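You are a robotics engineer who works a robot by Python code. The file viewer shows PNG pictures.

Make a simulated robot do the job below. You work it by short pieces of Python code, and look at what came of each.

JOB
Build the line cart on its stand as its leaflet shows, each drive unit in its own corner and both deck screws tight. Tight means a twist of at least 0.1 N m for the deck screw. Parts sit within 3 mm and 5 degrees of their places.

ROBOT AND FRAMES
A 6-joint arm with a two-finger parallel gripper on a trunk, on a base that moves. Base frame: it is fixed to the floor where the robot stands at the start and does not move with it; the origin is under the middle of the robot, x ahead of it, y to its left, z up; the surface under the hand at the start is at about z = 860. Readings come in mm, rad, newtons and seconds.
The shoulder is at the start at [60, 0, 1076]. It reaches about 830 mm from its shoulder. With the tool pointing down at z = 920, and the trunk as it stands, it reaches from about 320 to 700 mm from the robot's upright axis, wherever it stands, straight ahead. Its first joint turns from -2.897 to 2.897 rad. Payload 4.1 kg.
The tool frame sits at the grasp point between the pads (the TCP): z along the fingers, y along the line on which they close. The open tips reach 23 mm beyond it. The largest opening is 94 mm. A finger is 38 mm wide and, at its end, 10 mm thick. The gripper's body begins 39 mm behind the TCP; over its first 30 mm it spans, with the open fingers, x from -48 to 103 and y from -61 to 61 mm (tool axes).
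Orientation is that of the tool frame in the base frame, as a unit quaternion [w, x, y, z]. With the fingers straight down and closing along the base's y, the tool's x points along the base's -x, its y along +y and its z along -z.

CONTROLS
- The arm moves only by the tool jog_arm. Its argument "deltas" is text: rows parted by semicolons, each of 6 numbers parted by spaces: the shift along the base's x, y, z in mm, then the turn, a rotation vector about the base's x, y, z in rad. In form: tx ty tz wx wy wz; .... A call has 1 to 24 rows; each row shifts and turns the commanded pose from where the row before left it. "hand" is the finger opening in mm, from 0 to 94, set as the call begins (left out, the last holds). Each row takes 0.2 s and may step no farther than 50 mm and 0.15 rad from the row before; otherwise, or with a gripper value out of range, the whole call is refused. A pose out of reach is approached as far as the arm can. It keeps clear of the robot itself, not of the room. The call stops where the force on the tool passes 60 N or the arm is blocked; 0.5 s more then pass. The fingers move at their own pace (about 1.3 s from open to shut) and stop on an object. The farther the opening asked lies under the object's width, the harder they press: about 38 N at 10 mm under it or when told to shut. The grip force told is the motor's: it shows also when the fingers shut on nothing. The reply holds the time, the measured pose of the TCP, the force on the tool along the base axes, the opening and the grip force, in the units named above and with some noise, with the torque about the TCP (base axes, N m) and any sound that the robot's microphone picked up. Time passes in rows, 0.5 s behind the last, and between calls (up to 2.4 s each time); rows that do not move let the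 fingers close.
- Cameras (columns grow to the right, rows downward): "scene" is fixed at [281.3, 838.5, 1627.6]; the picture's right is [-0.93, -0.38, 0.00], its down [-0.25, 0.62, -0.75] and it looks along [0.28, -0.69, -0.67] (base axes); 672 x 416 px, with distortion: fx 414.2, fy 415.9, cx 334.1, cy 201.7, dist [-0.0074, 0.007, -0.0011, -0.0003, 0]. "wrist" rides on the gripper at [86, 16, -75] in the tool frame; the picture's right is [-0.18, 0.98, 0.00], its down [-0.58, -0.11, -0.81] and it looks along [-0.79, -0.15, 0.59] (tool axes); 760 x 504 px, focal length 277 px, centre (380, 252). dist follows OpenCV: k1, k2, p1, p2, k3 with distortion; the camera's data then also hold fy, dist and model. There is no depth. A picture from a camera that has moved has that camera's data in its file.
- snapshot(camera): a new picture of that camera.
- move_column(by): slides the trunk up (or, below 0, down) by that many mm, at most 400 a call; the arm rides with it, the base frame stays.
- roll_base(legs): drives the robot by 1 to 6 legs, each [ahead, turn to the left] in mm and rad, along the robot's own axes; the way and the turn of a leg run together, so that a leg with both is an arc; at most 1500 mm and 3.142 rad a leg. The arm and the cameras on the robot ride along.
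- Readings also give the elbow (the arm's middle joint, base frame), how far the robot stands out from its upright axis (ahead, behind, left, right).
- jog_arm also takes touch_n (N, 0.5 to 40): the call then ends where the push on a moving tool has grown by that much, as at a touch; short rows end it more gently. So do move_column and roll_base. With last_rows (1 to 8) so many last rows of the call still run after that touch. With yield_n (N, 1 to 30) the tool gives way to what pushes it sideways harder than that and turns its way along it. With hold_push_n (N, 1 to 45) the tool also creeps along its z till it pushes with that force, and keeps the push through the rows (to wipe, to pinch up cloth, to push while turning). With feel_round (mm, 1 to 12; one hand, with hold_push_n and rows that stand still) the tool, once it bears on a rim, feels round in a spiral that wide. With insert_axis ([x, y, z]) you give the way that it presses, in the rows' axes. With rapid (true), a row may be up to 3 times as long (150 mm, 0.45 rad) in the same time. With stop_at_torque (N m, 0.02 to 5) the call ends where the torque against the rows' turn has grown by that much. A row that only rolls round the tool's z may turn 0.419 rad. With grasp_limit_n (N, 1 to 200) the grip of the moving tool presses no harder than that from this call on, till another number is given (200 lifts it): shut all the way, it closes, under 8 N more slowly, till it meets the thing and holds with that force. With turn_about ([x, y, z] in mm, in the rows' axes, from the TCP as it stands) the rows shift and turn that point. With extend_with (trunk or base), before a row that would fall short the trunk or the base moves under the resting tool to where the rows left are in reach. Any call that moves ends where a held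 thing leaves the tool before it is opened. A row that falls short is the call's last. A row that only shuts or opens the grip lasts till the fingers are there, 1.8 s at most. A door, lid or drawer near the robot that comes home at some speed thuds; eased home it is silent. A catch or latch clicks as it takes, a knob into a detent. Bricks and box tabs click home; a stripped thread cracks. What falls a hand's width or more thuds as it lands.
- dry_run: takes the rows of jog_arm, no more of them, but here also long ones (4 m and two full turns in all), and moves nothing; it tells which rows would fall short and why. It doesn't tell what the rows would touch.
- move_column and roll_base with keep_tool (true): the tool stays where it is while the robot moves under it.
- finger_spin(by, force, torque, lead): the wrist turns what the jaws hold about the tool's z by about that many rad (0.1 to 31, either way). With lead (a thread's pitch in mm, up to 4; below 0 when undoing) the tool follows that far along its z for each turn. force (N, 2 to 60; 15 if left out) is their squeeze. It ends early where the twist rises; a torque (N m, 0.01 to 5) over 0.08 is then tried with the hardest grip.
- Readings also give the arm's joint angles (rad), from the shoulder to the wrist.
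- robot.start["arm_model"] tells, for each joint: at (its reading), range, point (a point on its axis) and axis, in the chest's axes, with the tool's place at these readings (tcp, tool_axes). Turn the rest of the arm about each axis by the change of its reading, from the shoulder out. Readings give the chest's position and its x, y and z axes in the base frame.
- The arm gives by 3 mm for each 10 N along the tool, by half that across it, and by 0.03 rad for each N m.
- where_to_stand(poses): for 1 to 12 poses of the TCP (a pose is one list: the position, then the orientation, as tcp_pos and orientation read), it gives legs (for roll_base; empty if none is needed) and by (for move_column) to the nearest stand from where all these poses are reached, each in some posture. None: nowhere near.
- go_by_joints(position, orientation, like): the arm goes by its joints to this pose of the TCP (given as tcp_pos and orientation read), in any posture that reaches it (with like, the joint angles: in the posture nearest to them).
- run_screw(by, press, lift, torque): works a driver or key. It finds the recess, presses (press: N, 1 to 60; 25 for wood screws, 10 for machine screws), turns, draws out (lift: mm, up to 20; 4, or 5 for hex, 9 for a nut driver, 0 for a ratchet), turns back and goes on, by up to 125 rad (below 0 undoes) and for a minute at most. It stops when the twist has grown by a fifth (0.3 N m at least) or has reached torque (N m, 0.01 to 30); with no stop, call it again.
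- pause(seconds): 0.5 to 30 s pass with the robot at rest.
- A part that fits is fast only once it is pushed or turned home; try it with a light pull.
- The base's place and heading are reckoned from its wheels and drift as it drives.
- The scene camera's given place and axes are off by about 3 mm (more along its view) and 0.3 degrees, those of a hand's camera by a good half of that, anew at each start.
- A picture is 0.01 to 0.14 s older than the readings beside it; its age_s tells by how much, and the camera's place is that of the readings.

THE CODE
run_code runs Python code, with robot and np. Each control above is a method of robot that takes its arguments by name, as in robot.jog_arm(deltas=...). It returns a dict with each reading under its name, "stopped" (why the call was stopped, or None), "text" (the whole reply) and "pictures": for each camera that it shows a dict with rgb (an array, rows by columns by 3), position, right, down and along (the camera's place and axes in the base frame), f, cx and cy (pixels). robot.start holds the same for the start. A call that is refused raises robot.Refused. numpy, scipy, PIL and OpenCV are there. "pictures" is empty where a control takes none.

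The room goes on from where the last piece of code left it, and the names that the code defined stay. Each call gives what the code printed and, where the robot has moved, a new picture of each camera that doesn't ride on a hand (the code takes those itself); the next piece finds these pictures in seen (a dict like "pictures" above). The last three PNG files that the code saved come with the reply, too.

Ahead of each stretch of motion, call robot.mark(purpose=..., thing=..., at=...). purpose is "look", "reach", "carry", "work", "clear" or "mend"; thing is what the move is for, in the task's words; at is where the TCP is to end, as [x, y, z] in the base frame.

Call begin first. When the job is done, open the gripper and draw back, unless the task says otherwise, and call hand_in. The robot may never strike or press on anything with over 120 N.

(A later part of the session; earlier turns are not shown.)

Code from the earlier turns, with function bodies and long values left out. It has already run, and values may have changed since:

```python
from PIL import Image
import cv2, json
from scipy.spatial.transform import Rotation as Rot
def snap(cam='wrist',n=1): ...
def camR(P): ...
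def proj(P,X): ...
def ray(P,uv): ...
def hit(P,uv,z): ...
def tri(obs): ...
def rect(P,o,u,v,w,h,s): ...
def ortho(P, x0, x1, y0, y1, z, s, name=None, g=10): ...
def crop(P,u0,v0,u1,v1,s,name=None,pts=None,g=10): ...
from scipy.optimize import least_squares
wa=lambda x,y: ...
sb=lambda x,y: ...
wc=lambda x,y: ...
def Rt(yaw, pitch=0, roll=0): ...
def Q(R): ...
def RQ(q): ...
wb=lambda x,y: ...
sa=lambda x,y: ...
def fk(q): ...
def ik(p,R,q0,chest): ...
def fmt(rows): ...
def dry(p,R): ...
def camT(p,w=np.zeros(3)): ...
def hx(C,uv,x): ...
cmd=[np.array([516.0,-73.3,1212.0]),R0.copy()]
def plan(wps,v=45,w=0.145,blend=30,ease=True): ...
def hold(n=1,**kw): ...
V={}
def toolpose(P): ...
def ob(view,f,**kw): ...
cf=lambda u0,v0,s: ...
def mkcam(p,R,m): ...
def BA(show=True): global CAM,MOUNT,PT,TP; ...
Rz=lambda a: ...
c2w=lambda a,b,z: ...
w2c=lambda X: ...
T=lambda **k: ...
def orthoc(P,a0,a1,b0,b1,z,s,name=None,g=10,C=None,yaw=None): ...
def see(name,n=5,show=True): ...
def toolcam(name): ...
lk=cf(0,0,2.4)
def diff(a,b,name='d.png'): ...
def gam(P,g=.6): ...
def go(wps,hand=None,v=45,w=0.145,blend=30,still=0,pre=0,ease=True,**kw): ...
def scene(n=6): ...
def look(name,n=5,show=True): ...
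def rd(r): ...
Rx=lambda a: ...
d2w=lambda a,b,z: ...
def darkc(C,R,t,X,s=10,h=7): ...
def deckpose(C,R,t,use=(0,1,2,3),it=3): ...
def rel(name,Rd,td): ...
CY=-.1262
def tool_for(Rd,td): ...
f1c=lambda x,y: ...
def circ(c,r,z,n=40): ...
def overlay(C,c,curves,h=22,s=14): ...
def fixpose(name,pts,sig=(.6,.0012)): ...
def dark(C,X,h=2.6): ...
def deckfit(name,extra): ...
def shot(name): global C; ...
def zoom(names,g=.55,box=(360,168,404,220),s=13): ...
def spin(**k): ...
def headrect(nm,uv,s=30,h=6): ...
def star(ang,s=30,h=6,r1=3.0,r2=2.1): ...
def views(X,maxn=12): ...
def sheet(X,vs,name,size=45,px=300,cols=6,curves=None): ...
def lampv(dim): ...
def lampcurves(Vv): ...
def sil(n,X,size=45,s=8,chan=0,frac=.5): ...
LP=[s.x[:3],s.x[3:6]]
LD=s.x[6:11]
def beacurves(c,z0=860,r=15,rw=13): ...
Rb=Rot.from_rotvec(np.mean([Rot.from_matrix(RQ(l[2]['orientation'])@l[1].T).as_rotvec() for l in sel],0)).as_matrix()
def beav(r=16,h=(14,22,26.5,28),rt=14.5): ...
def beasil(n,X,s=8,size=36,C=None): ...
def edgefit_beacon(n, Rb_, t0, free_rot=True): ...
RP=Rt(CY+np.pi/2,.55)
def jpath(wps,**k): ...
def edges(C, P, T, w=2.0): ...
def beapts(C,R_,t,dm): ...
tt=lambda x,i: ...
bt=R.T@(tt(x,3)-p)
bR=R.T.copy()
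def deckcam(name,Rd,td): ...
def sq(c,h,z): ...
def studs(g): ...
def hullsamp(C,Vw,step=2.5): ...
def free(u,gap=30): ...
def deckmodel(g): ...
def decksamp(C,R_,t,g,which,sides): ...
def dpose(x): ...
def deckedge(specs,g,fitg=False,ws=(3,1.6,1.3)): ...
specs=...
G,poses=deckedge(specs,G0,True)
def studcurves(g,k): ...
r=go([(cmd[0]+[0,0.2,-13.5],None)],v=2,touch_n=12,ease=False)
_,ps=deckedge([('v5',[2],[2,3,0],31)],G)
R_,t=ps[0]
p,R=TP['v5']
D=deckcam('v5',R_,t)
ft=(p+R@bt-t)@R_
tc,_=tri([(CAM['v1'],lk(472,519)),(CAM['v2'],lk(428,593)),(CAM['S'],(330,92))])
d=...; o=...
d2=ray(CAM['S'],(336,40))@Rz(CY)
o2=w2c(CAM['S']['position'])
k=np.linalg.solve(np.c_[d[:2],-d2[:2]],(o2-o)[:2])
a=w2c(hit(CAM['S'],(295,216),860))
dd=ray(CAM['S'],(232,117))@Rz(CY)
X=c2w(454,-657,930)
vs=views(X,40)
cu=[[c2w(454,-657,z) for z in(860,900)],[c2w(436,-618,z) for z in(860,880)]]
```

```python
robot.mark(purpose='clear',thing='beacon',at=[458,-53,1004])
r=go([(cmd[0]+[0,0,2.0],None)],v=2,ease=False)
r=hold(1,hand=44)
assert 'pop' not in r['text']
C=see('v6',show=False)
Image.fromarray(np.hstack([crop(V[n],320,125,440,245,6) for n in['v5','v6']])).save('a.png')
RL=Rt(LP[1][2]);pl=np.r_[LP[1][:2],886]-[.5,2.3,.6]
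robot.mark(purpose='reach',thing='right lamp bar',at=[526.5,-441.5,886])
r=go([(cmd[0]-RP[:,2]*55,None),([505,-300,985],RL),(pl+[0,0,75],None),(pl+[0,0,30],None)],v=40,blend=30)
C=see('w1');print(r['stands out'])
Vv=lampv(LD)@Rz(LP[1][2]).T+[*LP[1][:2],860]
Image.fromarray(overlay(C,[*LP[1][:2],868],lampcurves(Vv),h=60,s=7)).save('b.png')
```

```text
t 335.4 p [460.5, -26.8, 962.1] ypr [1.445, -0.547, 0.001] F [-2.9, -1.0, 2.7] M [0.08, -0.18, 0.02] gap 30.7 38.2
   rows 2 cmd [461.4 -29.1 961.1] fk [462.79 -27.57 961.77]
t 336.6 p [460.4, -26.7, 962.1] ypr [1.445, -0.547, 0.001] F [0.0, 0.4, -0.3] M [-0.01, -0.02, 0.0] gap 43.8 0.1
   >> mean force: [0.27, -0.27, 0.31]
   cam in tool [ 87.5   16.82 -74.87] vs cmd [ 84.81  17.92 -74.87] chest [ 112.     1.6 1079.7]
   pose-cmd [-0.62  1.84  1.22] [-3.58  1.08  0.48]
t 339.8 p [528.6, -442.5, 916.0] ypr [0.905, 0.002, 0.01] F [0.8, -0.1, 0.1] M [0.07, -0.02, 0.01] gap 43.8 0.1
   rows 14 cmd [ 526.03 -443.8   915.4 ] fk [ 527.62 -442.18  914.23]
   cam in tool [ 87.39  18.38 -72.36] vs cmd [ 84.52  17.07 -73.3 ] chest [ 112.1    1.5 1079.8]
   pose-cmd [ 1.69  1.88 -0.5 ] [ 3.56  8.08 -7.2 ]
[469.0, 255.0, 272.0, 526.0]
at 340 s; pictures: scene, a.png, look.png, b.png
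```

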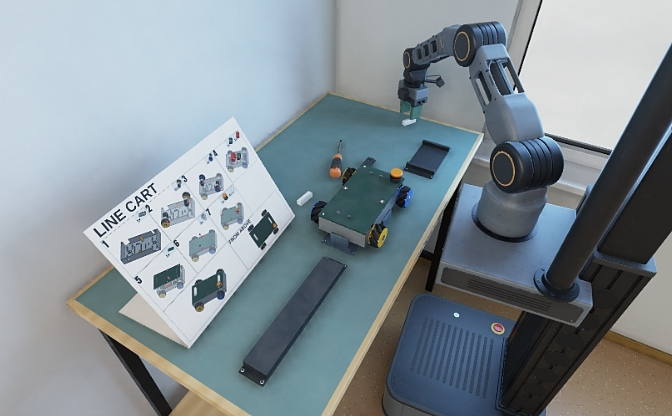

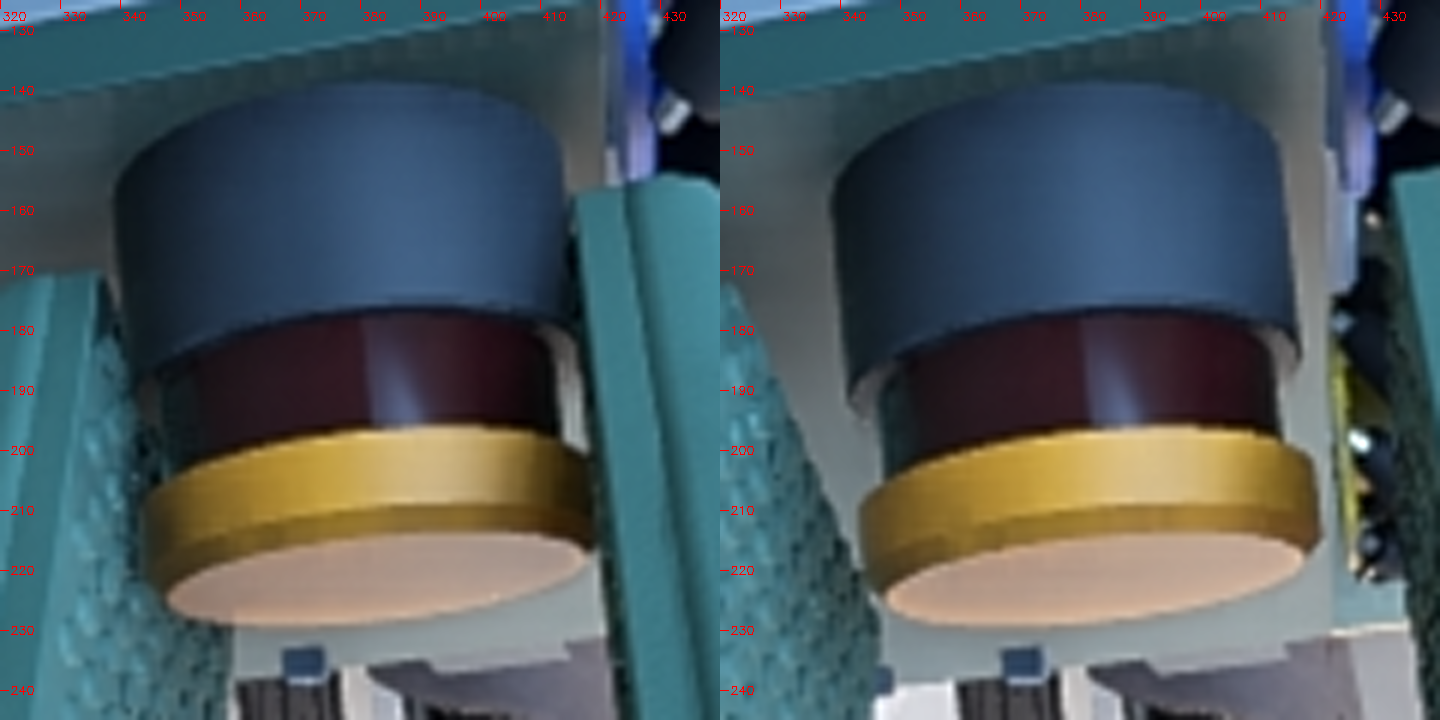

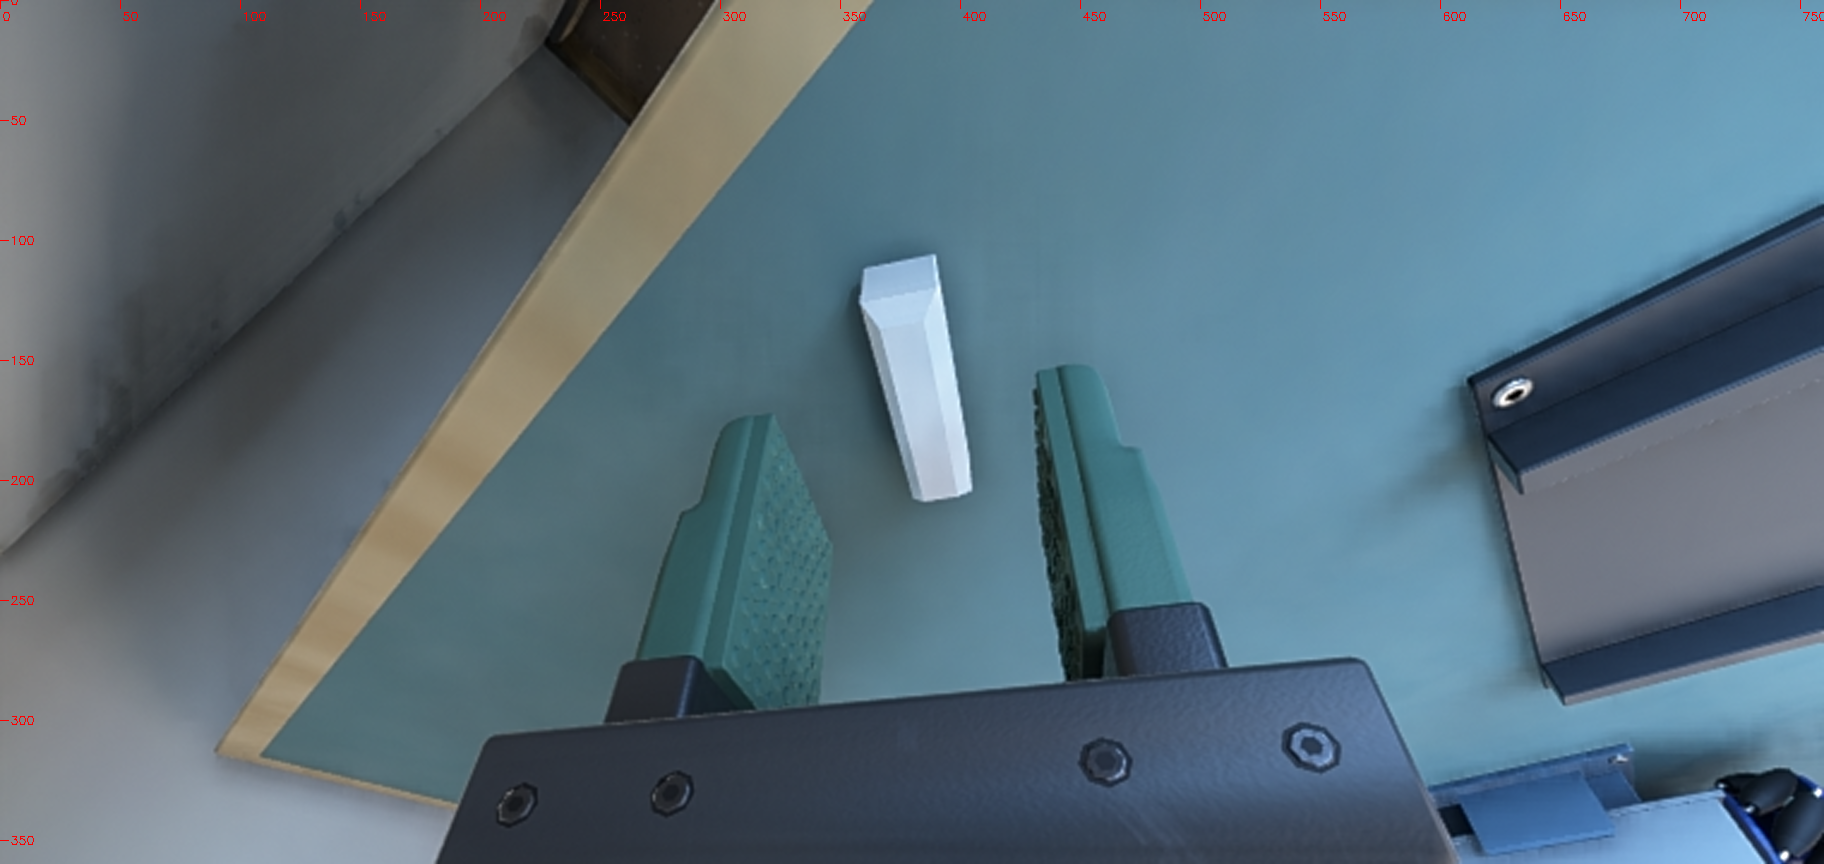

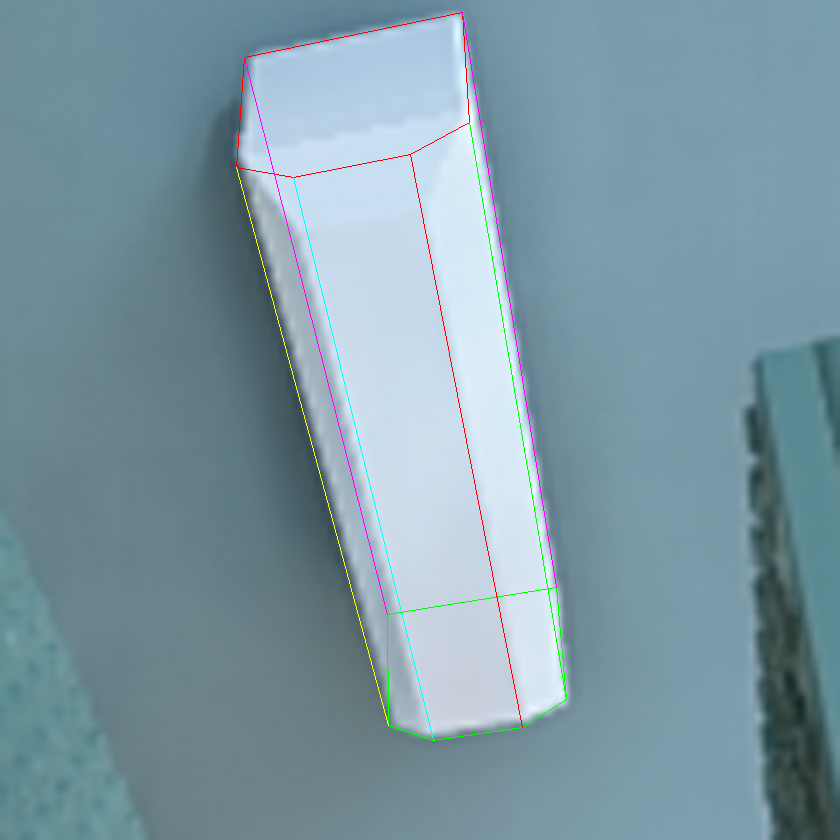

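```python
def lampv(dim):
    L,W,h1,h2,c=dim
    return np.array([(sx*(L/2-k),sy*(W/2-k),h) for k,h in[(0,0),(0,h1),(c,h2)] for sx,sy in[(-1,-1),(-1,1),(1,1),(1,-1)]])
def lampcurves(Vv): return [Vv[[0,1,2,3,0]],Vv[[4,5,6,7,4]],Vv[[8,9,10,11,8]]]
def lampfit(specs,poses,dim,fitd=True,ws=(2.5,1.5,1.2)):
    m=len(poses);x=np.r_[dim,np.ravel(poses),np.zeros(3*len(specs))]
    W_=lambda x,i:lampv(x[:5])@Rz(x[7+3*specs[i][0]]).T+np.r_[x[5+3*specs[i][0]:7+3*specs[i][0]],860]+x[5+3*m+3*i:8+3*m+3*i]
    for w in ws:
        E=[]
        for i,(k,n) in enumerate(specs):
            M=W_(x,i);I,J,T=hullsamp(CAM[n],M);d=M[J]-M[I];E.append((I,J,T,edges(CAM[n],M[I]*(1-T)+M[J]*T,d/np.linalg.norm(d,axis=1)[:,None],w)))
        def f(x):
            o=[(x[:5]-dim)/(1. if fitd else .001),x[5+3*m:]/(.4 if len(specs)>1 else .05)]
            for i,(k,n) in enumerate(specs):
                I,J,T,e=E[i];M=W_(x,i);o.append(((proj(CAM[n],M[I]*(1-T)+M[J]*T)-e[0])*e[1]).sum(1)*(e[2]>12)/.6)
            return np.concatenate(o)
        s=least_squares(f,x,loss='soft_l1',x_scale='jac');x=s.x
    print('   dim',x[:5],'poses',x[5:5+3*m].round(3).tolist(),'offs',x[5+3*m:8+3*m],np.median(np.abs(s.fun))*.6);return x[:5],x[5:5+3*m].reshape(-1,3)
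LD,LP=lampfit([(1,'w1'),(1,'dk1'),(1,'dk3'),(1,'W1'),(1,'t1'),(0,'f1'),(0,'W1'),(0,'y2b')],LP,np.array([49,14.3,13,17.5,3.]))
_,lp=lampfit([(0,'w1')],[LP[1]],LD,False);lp=lp[0]
Image.fromarray(overlay(CAM['w1'],[*lp[:2],868],lampcurves(lampv(LD)@Rz(lp[2]).T+[*lp[:2],860]),h=60,s=7)).save('b.png')
print(TP['w1'][0],(np.r_[lp[:2],860]-TP['w1'][0])@Rz(.91))
```

```text
dim [49.96 14.18 12.88 17.13  2.93] poses [688.641, 71.558, 1.319, 526.3, -441.249, 0.915] offs [0.36 0.2  0.15] 0.09470441293432644
   dim [49.96 14.18 12.88 17.13  2.93] poses [526.729, -440.994, 0.916] offs [ 0. -0.  0.] 0.09561400648539181
[ 527.71 -441.93  914.9 ] [  0.13   1.35 -54.9 ]
at 340 s; pictures: b.png
```

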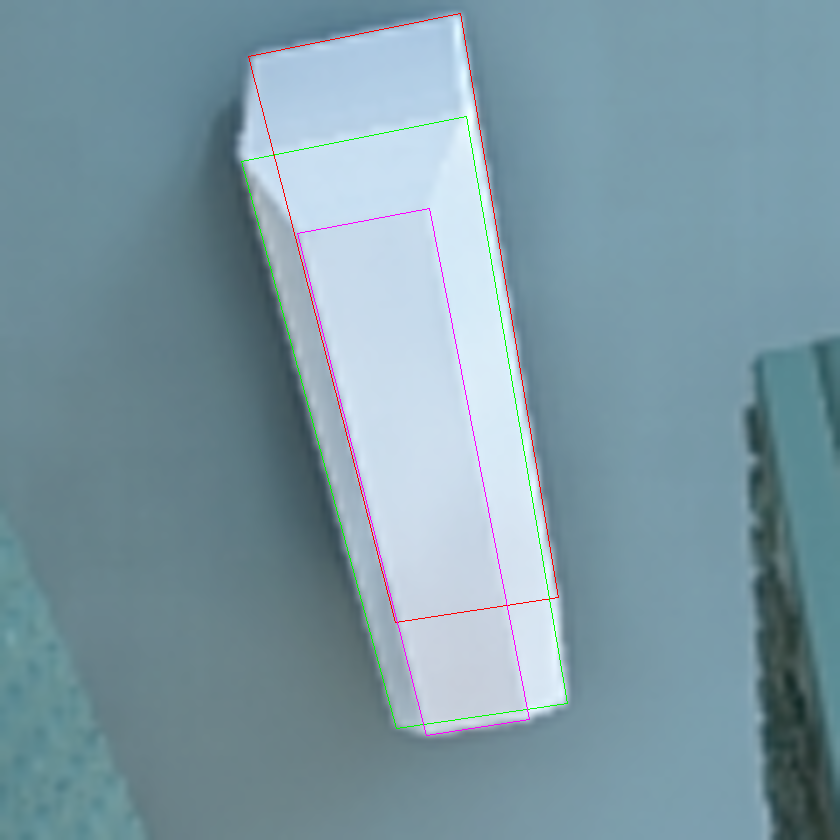

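```python
def corr(name,p_true,R_true):
    p,R=TP[name];return np.array(p_true)-(p-cmd[0]),R_true@R.T@cmd[1]
pc,Rc=corr('w1',[*lp[:2],886.2],Rt(lp[2]))
r=go([(pc,Rc)],v=9,hand=28)
assert not r['stopped'] and abs(r['contact_force'][2])<3
r=hold(1,hand=0)
C=see('w2',show=False);p,R=TP['w2'];print(p,Rot.from_matrix(R@Rt(lp[2]).T).as_rotvec()*1000)
Image.fromarray(overlay(C,[*lp[:2],868],lampcurves(lampv(LD)@Rz(lp[2]).T+[*lp[:2],860]),h=65,s=7)).save('b.png')
```

```text
t 341.3 p [526.6, -439.8, 887.8] ypr [0.916, 0.008, 0.002] F [-0.9, 0.2, -0.7] M [0.01, 0.01, -0.02] gap 27.9 0.1
   rows 5 cmd [ 525.04 -442.87  886.7 ] fk [ 527.12 -441.51  886.58]
t 342.2 p [526.2, -439.7, 887.6] ypr [0.916, -0.002, -0.005] F [0.2, -0.1, 0.2] M [0.04, 0.01, -0.02] gap 13.0 38.2
   >> mean force: [0.14, 0.01, -0.12]
   cam in tool [ 88.7   15.6  -72.85] vs cmd [ 85.34  16.98 -73.83] chest [ 112.     1.5 1079.7]
   pose-cmd [ 1.2   2.23 -0.1 ] [ 2.59  4.19 -8.53]
[ 526.25 -440.64  886.6 ] [-0.96 -3.89 -1.33]
at 342 s; pictures: scene, b.png
```

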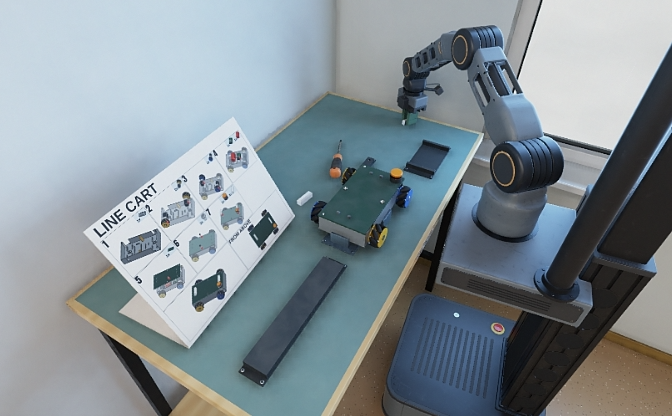

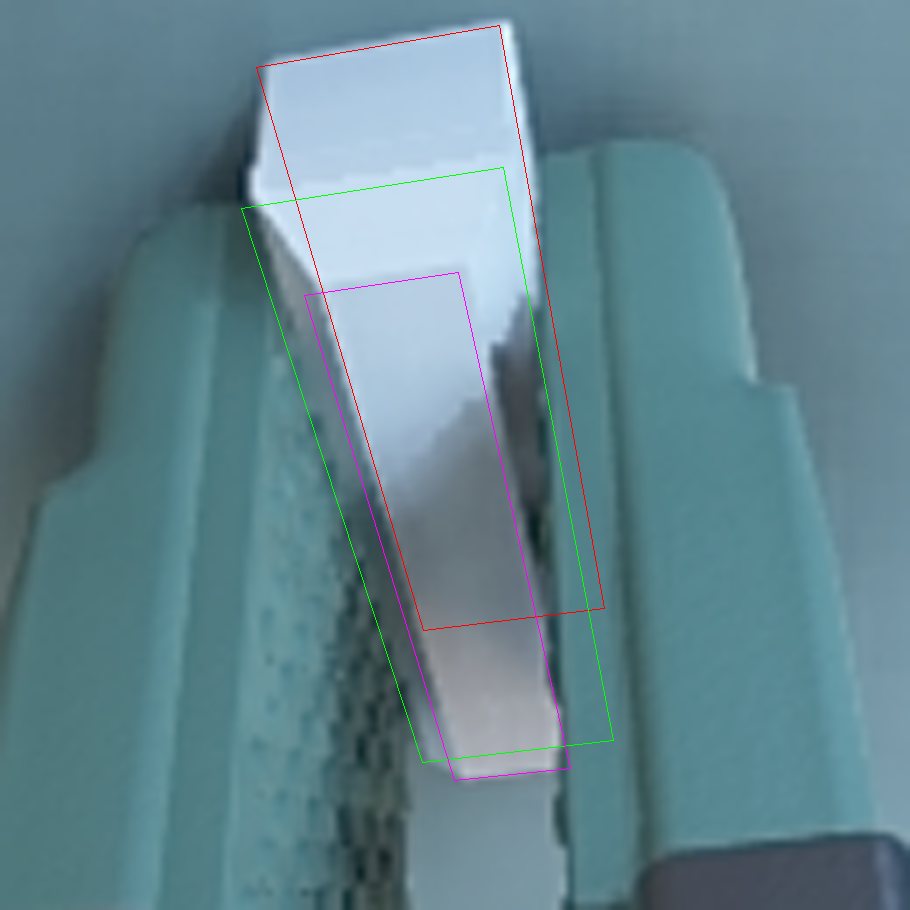

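```python
lt=R.T@(Rz(lp[2])@np.array([-0.4,0.0,-26.6]));lR=R.T@Rz(lp[2]-.0013)
def rc(c,ha,hb,z): return np.array([(c[0]+a*ha,c[1]+b*hb,z) for a,b in[(-1,-1),(-1,1),(1,1),(1,-1)]])
def studs(g):
    ra,rb,rr,hb,a0,a1,bb,hh,sh_=g;rh=7.3
    out=[np.vstack([circ((ra,rb),rr,0,25)[:-1],circ((ra,rb),rr,rh-1.5,25)[:-1],circ((ra,rb),rr-1.2,rh,25)[:-1]])]
    for c in[(a0,-bb),(a1,-bb),(a0,bb),(a1,bb)]: out.append(np.vstack([rc(c,hh,hb,0),rc(c,hh,hb,sh_-1.5),rc(c,hh-1,hb-1,sh_)]))
    return out
G,poses=deckedge(specs,np.array([-45.9,-100.1,4.95,3.1,-7,23,91.5,4,6.2]),True)
T=c2w((G[4]+G[5])/2+.3,-G[6]-.4,928.8+26.6)
robot.mark(purpose='carry',thing='right lamp bar',at=T.round(1).tolist())
Rq=Rb.T@Rt(CY-.003);ph=T+[0,0,19]-[0.6,2.8,0.3]
r=go([(cmd[0]+[0,4,50],None),([520,-200,992],Rt(.05)),(np.r_[ph[:2],992],Rq),(ph,None)],v=40,blend=28)
C=see('w3')
```

```text
g [ -45.91 -100.13    4.94    3.01   -6.85   23.21   91.16    3.94    6.2 ] res 0.1104428726288597
   v3 [ -0.06  -0.45 929.3 ] [ 0.08 -0.49 -1.35]
   u3 [  0.59  -0.05 929.03] [ 0.79 -0.5  -3.54]
   u5 [  0.32  -0.57 928.6 ] [-0.22 -0.12 -4.02]
   u6 [  0.28  -1.23 928.86] [-0.58  0.71 -4.42]
   t1 [  0.06  -0.63 928.68] [-0.26 -0.43 -4.52]
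t 345.6 p [517.0, -23.9, 974.4] ypr [-0.134, 0.006, 0.002] F [-0.1, -1.1, -0.7] M [0.0, 0.01, 0.01] gap 13.0 37.7
   rows 14 cmd [516.15 -27.76 974.1 ] fk [517.54 -25.3  973.61]
   cam in tool [ 87.83  15.07 -73.04] vs cmd [ 87.38  19.27 -73.42] chest [ 112.1    1.6 1079.7]
   pose-cmd [ 0.85  3.05 -0.26] [ 5.08 -0.44 -7.67]
at 346 s; pictures: scene, look.png
```

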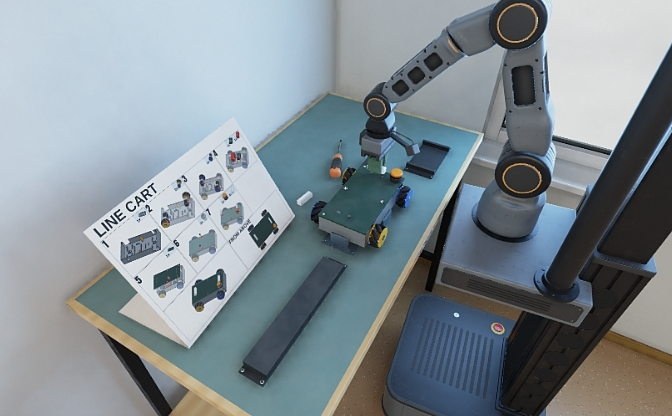

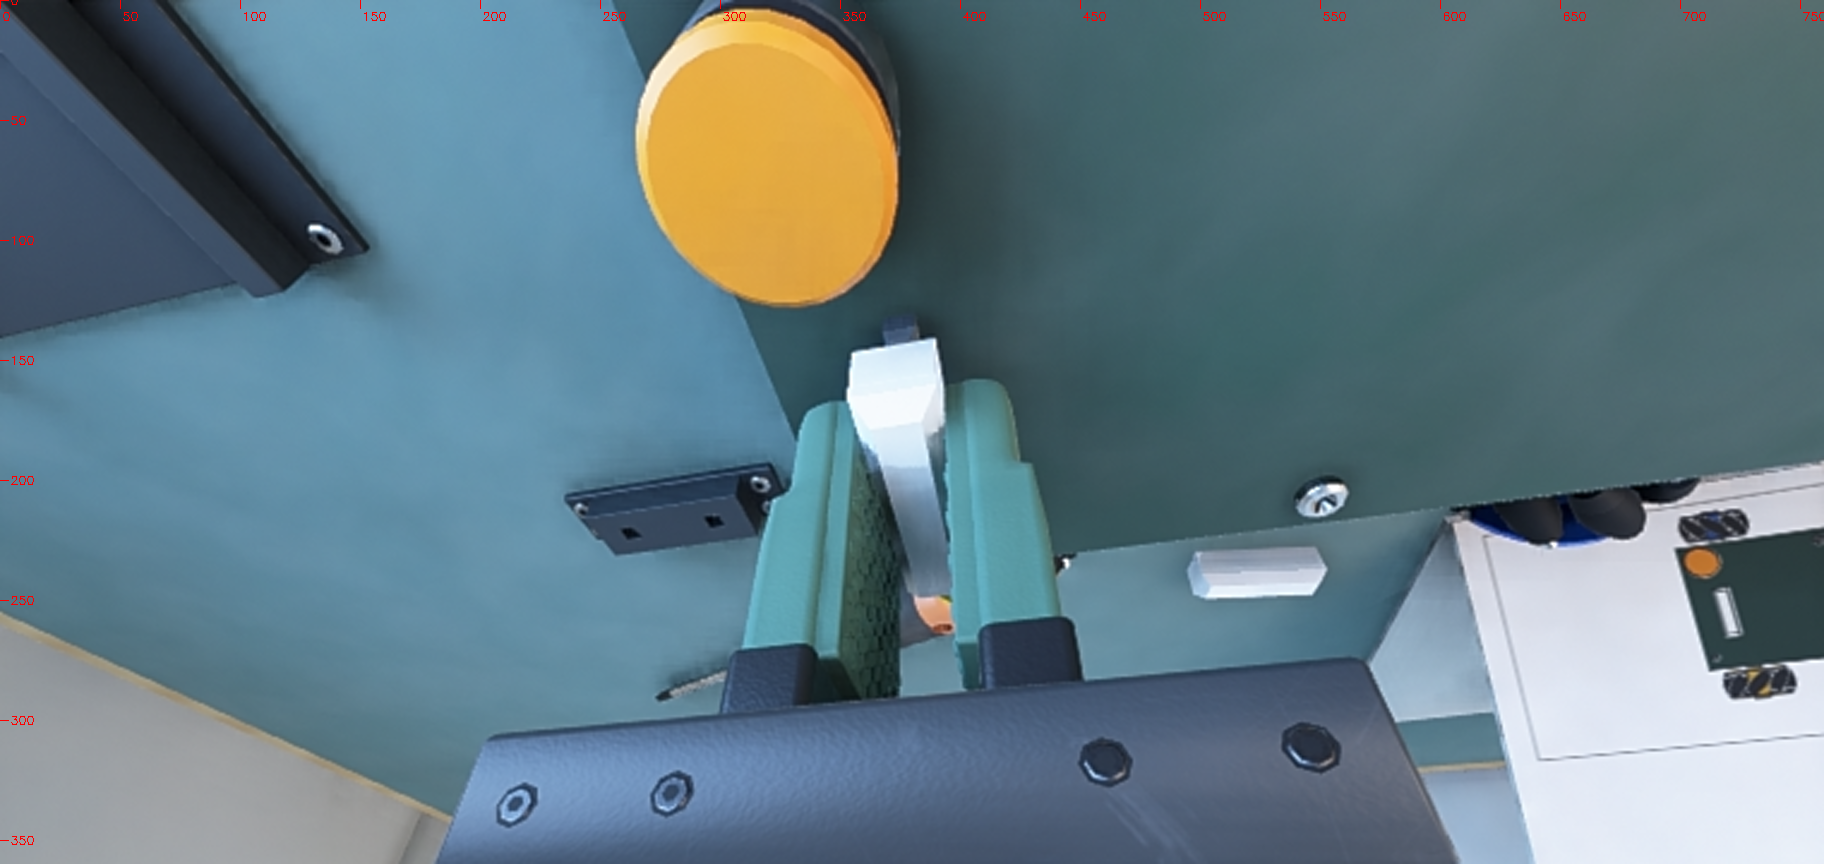

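```python
def seg(a,b,n): a=np.array(a,float);b=np.array(b,float);return np.linspace(a,b,n),np.tile((b-a)/np.linalg.norm(b-a),(n,1))
def arcs(c,r,z,a,b,n): t=np.linspace(a,b,n);return np.c_[c[0]+r*np.cos(t),c[1]+r*np.sin(t),np.full(n,z)],np.c_[-np.sin(t),np.cos(t),0*t]
def deckfit2(n,feats,gap=13,ws=(3,1.6,1.3),keep=()):
    C=CAM[n];x0=np.r_[c2w(.3,-.5,928.8),0,0,-.0035];x=x0.copy();P=np.vstack([f[0] for f in feats]);T=np.vstack([f[1] for f in feats])
    R_,t=dpose(x);ok=free(proj(C,P@R_.T+t),gap);P=np.vstack([P[ok]]+[f[0] for f in keep]);T=np.vstack([T[ok]]+[f[1] for f in keep])
    for w in ws:
        R_,t=dpose(x);e=edges(C,P@R_.T+t,T@R_.T,w)
        def f(x):
            R_,t=dpose(x);return np.r_[((proj(C,P@R_.T+t)-e[0])*e[1]).sum(1)*(e[2]>8)/.6,(x-x0)/[.8,.8,.5,.001,.001,.002]]
        s=least_squares(f,x,loss='cauchy',x_scale='jac');x=s.x
    R_,t=dpose(x);im=cv2.resize(C['rgb'][:330],None,fx=2.4,fy=2.4,interpolation=cv2.INTER_CUBIC)
    for u in proj(C,P@R_.T+t): cv2.circle(im,tuple((u*2.4).round().astype(int).tolist()),1,(255,0,0),-1)
    Image.fromarray(im).save('look.png');print('   deck',w2c(t),x[3:]*1000,np.median(np.abs(s.fun))*.6,len(P));return R_,t
ft_=[seg((-5,-120,0),(60,-120,0),30),seg((65,-110,0),(65,25,0),40),arcs(G[:2],14.46,28,1.6,4.6,25),arcs(G[:2],15.8,26.5,-1.2,1.0,15)]
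R_,t=deckfit2('w3',ft_,keep=[seg((-10.8,-93,0),(-10.8,-89,0),5),seg((-3,-120,0),(22,-120,0),15),seg((-10.8,-94.15,1),(-10.8,-94.15,4),4)])
def lampin(n,R_,t):
    p,R=TP[n];c=(p+R@lt-t)@R_;RR=R_.T@R@lR;print('lamp in deck',c,'rot',Rot.from_matrix(RR).as_rotvec()*1000);return c,RR
c,RR=lampin('w3',R_,t);D=deckcam('w3',R_,t)
Image.fromarray(overlay(D,c+[-4,0,3],studcurves(G,1)[:2]+lampcurves(lampv(LD)@RR.T+c),h=66,s=7)).save('b.png')
```

```text
deck [  0.03  -0.11 929.05] [-0.23  4.39 -3.52] 0.10725595323599875 86
lamp in deck [  8.29 -91.01  18.16] rot [ 6.16  3.8  -4.71]
at 346 s; pictures: look.png, b.png
```

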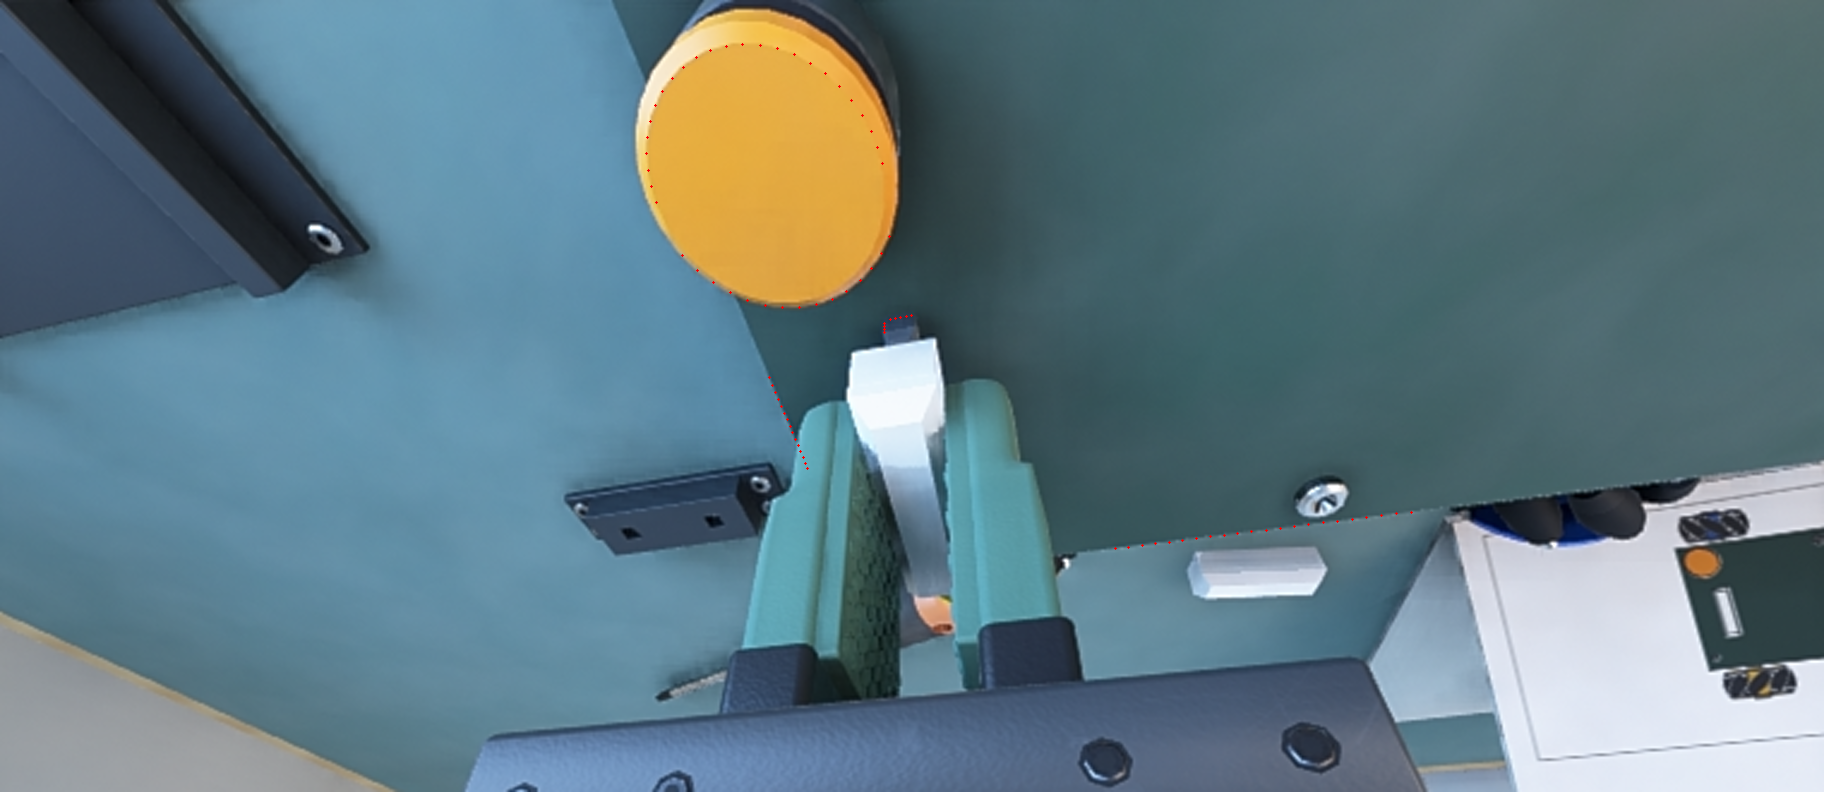

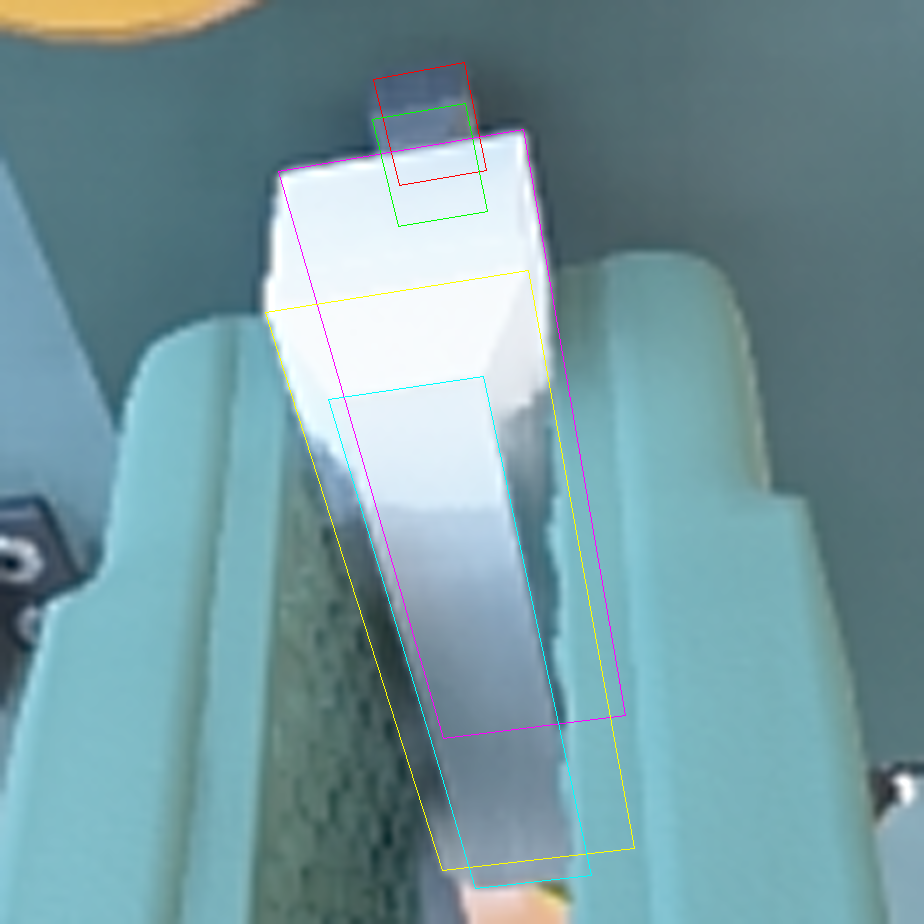

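```python
tg=np.array([(G[4]+G[5])/2,-G[6],9.0])
r=go([(cmd[0]+R_@(tg-c),R_@RR.T@R_.T@cmd[1])],v=5)
C=see('w4',show=False)
R_,t=deckfit2('w4',ft_[1:],keep=[seg((2,-120,0),(16,-120,0),10),seg((-62,-120,0),(-55,-120,0),5)]);c,RR=lampin('w4',R_,t)
e=tg-c
if np.abs(e[:2]).max()<0.8:
    robot.mark(purpose='work',thing='right lamp bar',at=T.round(1).tolist())
    r=go([(cmd[0]+R_@np.r_[e[:2]*.5,-c[2]-2.7],None)],v=2,touch_n=12,ease=False)
    C=see('w5',show=False)
    R_,t=deckfit2('w5',ft_[1:],keep=[seg((-62,-120,0),(-55,-120,0),5)]);c,RR=lampin('w5',R_,t);D=deckcam('w5',R_,t)
    Image.fromarray(overlay(D,c+[0,0,8],lampcurves(lampv(LD)+[*tg[:2],0]),h=66,s=7)).save('b.png')
```

```text
t 346.5 p [517.6, -24.7, 963.6] ypr [-0.124, 0.004, -0.004] F [-0.7, 0.2, 0.0] M [-0.07, -0.03, -0.02] gap 13.0 38.2
   rows 2 cmd [515.99 -27.89 964.94] fk [517.43 -25.97 963.45]
   cam in tool [ 89.5   16.17 -73.73] vs cmd [ 88.17  19.33 -72.62] chest [ 112.1    1.7 1079.7]
   pose-cmd [ 0.88  2.81 -1.43] [ 4.63  0.3  -3.13]
   deck [  0.12   0.39 928.43] [ 0.21  0.73 -2.29] 0.1987736786004025 69
lamp in deck [  8.16 -92.07   8.51] rot [-1.48  4.26  3.28]
at 346 s; pictures: scene, look.png
```

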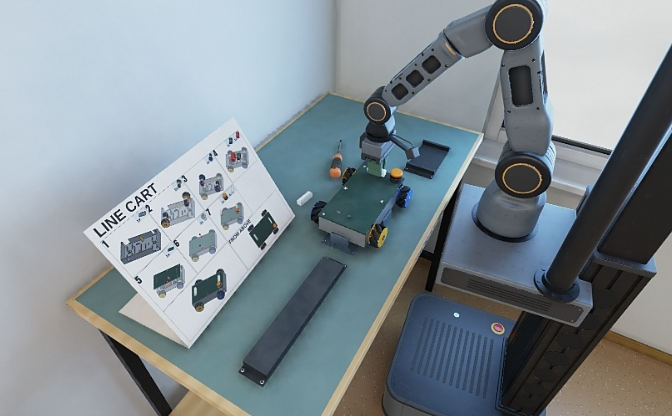

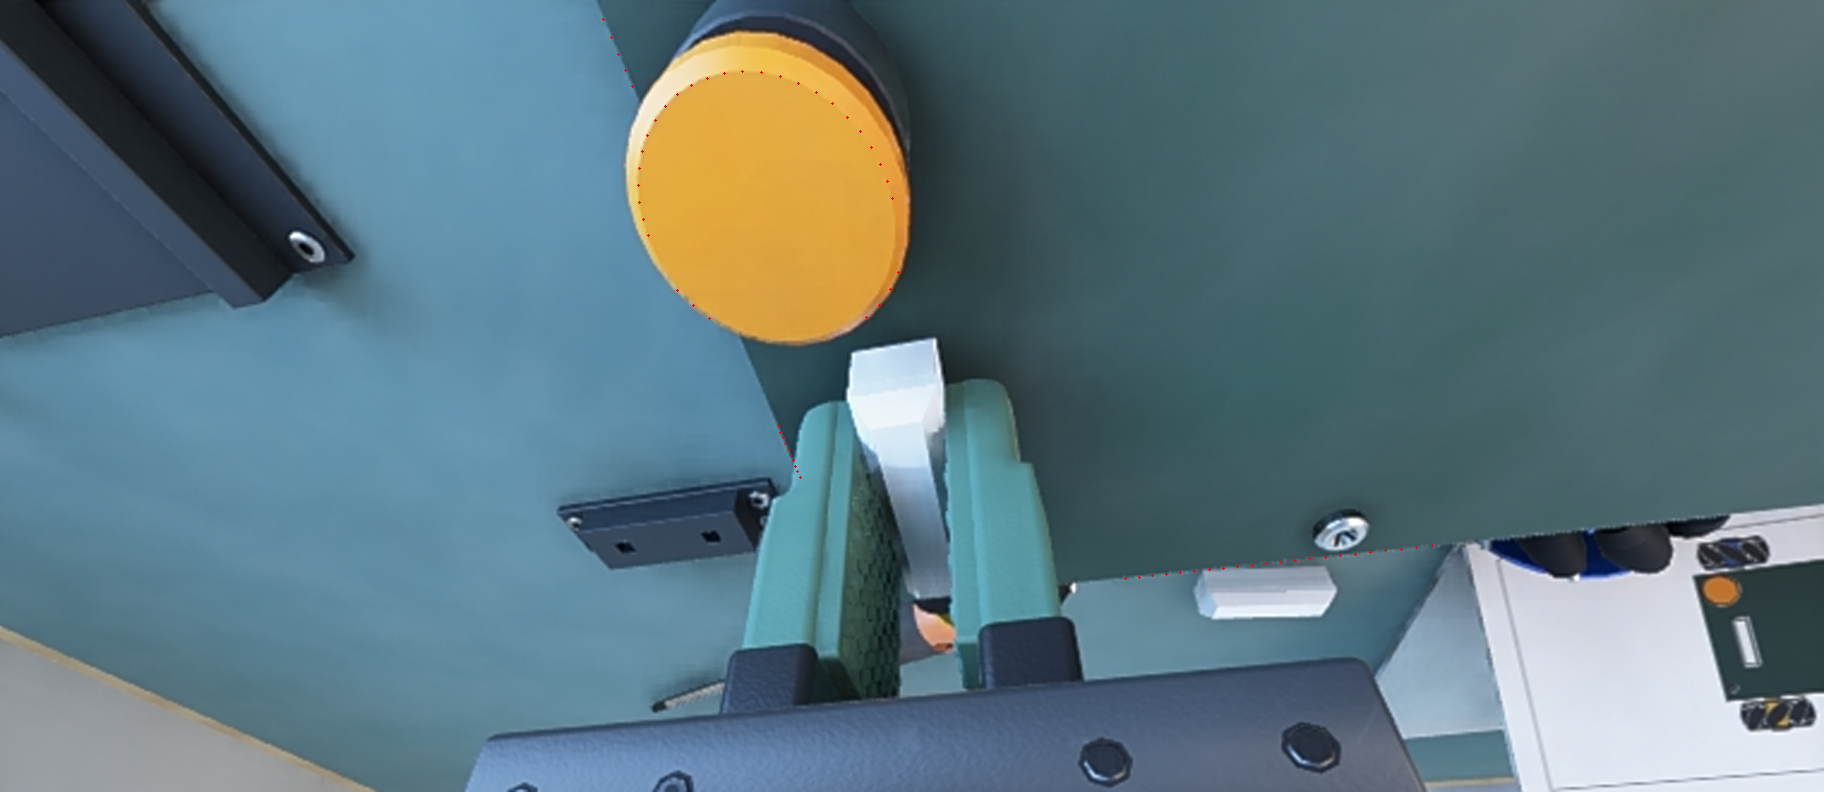

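```python
robot.mark(purpose='work',thing='right lamp bar',at=T.round(1).tolist())
p1=cmd[0]+R_@np.array([0,0.75,-0.8])
r=go([(p1,None),(p1+[0,0,-c[2]+0.8-2.9],None)],v=1.8,touch_n=12,ease=False,blend=0.5)
C=see('w5',show=False)
R_,t=deckfit2('w5',ft_[1:],keep=[seg((-62,-120,0),(-55,-120,0),5)]);c,RR=lampin('w5',R_,t);D=deckcam('w5',R_,t)
Image.fromarray(overlay(D,c+[0,0,8],lampcurves(lampv(LD)+[*tg[:2],0]),h=66,s=7)).save('b.png')
```

```text
t 348.1 p [516.6, -24.4, 955.8] ypr [-0.126, 0.004, -0.002] F [-0.7, 1.8, 2.6] M [0.23, 0.07, -0.04] gap 13.0 38.0
   >> heard: snap
   rows 7 cmd [516.08 -27.15 953.54] fk [517.2  -25.16 954.32]
   cam in tool [ 87.17  14.93 -73.5 ] vs cmd [ 86.84  17.5  -76.02] chest [ 111.9    1.7 1079.8]
   pose-cmd [0.74 2.07 1.62] [ 7.58  0.95 -4.86]
   deck [  0.33  -0.56 928.66] [ 0.13  0.38 -3.31] 0.11635670376591722 57
lamp in deck [  7.98 -91.05  -0.09] rot [1.41 5.64 2.58]
at 348 s; pictures: scene, look.png, b.png
```

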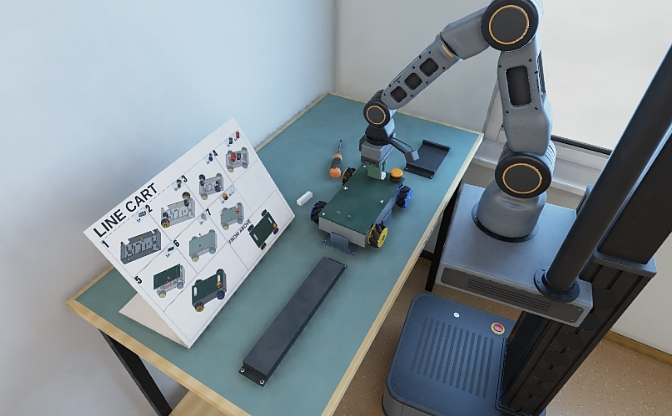

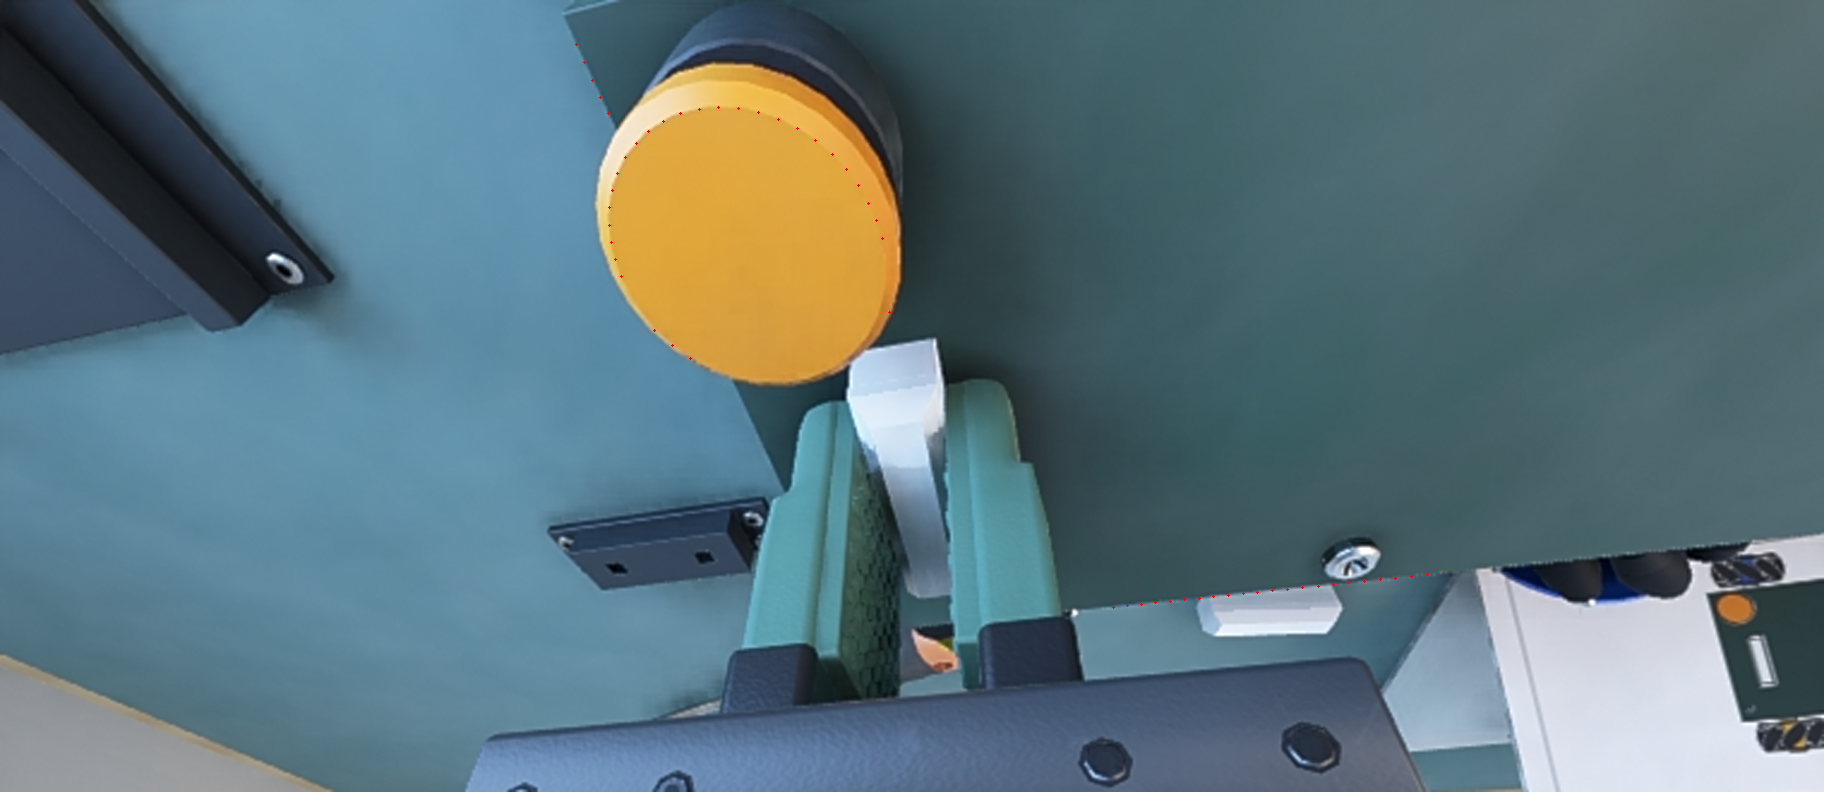

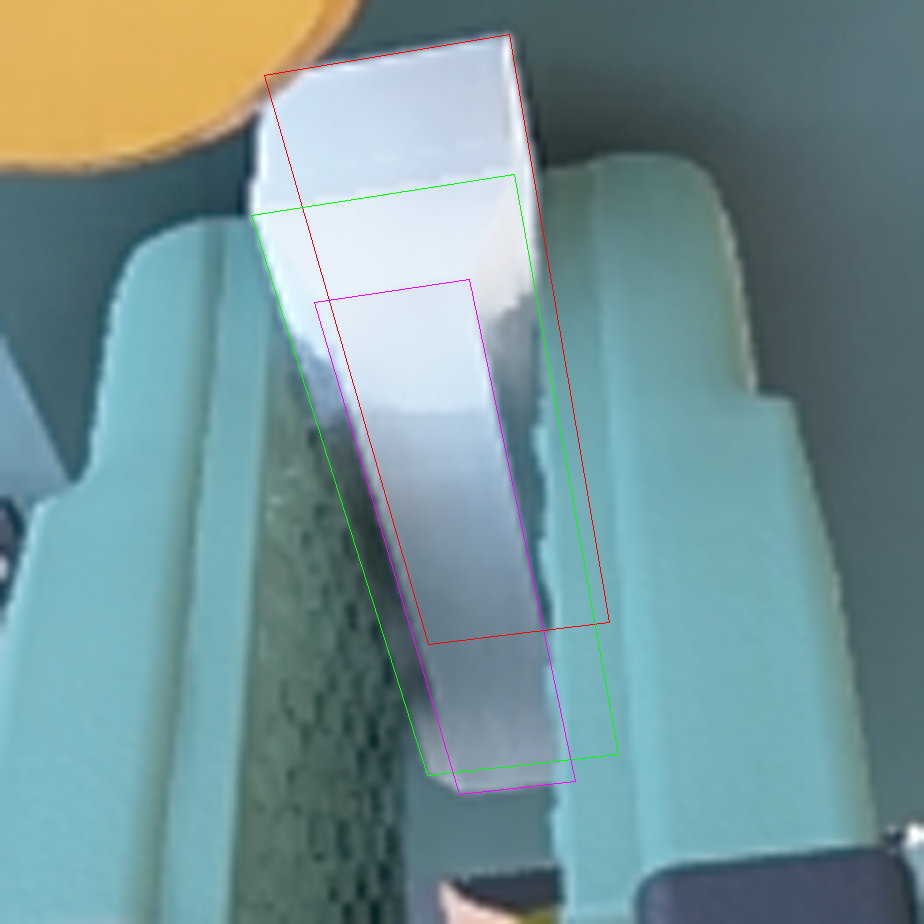

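```python
h1,_=tri([(CAM['u3'],lk(481,189)),(CAM['S2'],(409.5,196.5))]);print('NR hub',w2c(h1),_)
print('NR outer rim from v3',w2c(hit(CAM['v3'],lk(1174,120),900)),w2c(hit(CAM['v3'],lk(1174,120),915)))
print('FR hub',[w2c(hit(CAM['t1'],lk(1275,462),z)) for z in(890,895)])
def wheel(a,b,r=31,z=894): t=np.linspace(0,2*np.pi,40);return np.array([c2w(a,b+r*np.cos(x),z+r*np.sin(x)) for x in t])
ims=[]
for n,a,b in[('t1',1,-1),('u3',-1,-1),('v3',-1,-1)]:
    ims.append(overlay(CAM[n],c2w(a*85,b*68,900+(15 if n=='v3' else 0)),[wheel(a*95,b*68),wheel(a*102,b*68)],h=72,s=4))
Image.fromarray(np.hstack(ims)).save('a.png')
Tc=toolcam('w5');print('rail housing corners (hand frame)',hit(Tc,lk(485,738),39),hit(Tc,lk(1366,657),39))
```

```text
NR hub [-100.54  -70.79  915.92] [[1.4, 2.4], [0.3, 0.2]]
NR outer rim from v3 [-100.59  -86.07  900.  ] [ -94.36 -105.19  915.  ]
FR hub [array([ 96.56, -93.13, 890.  ]), array([ 97.23, -87.38, 895.  ])]
rail housing corners (hand frame) [-24.26 -48.87  39.  ] [-24.58  48.07  39.  ]
at 348 s; pictures: a.png
```

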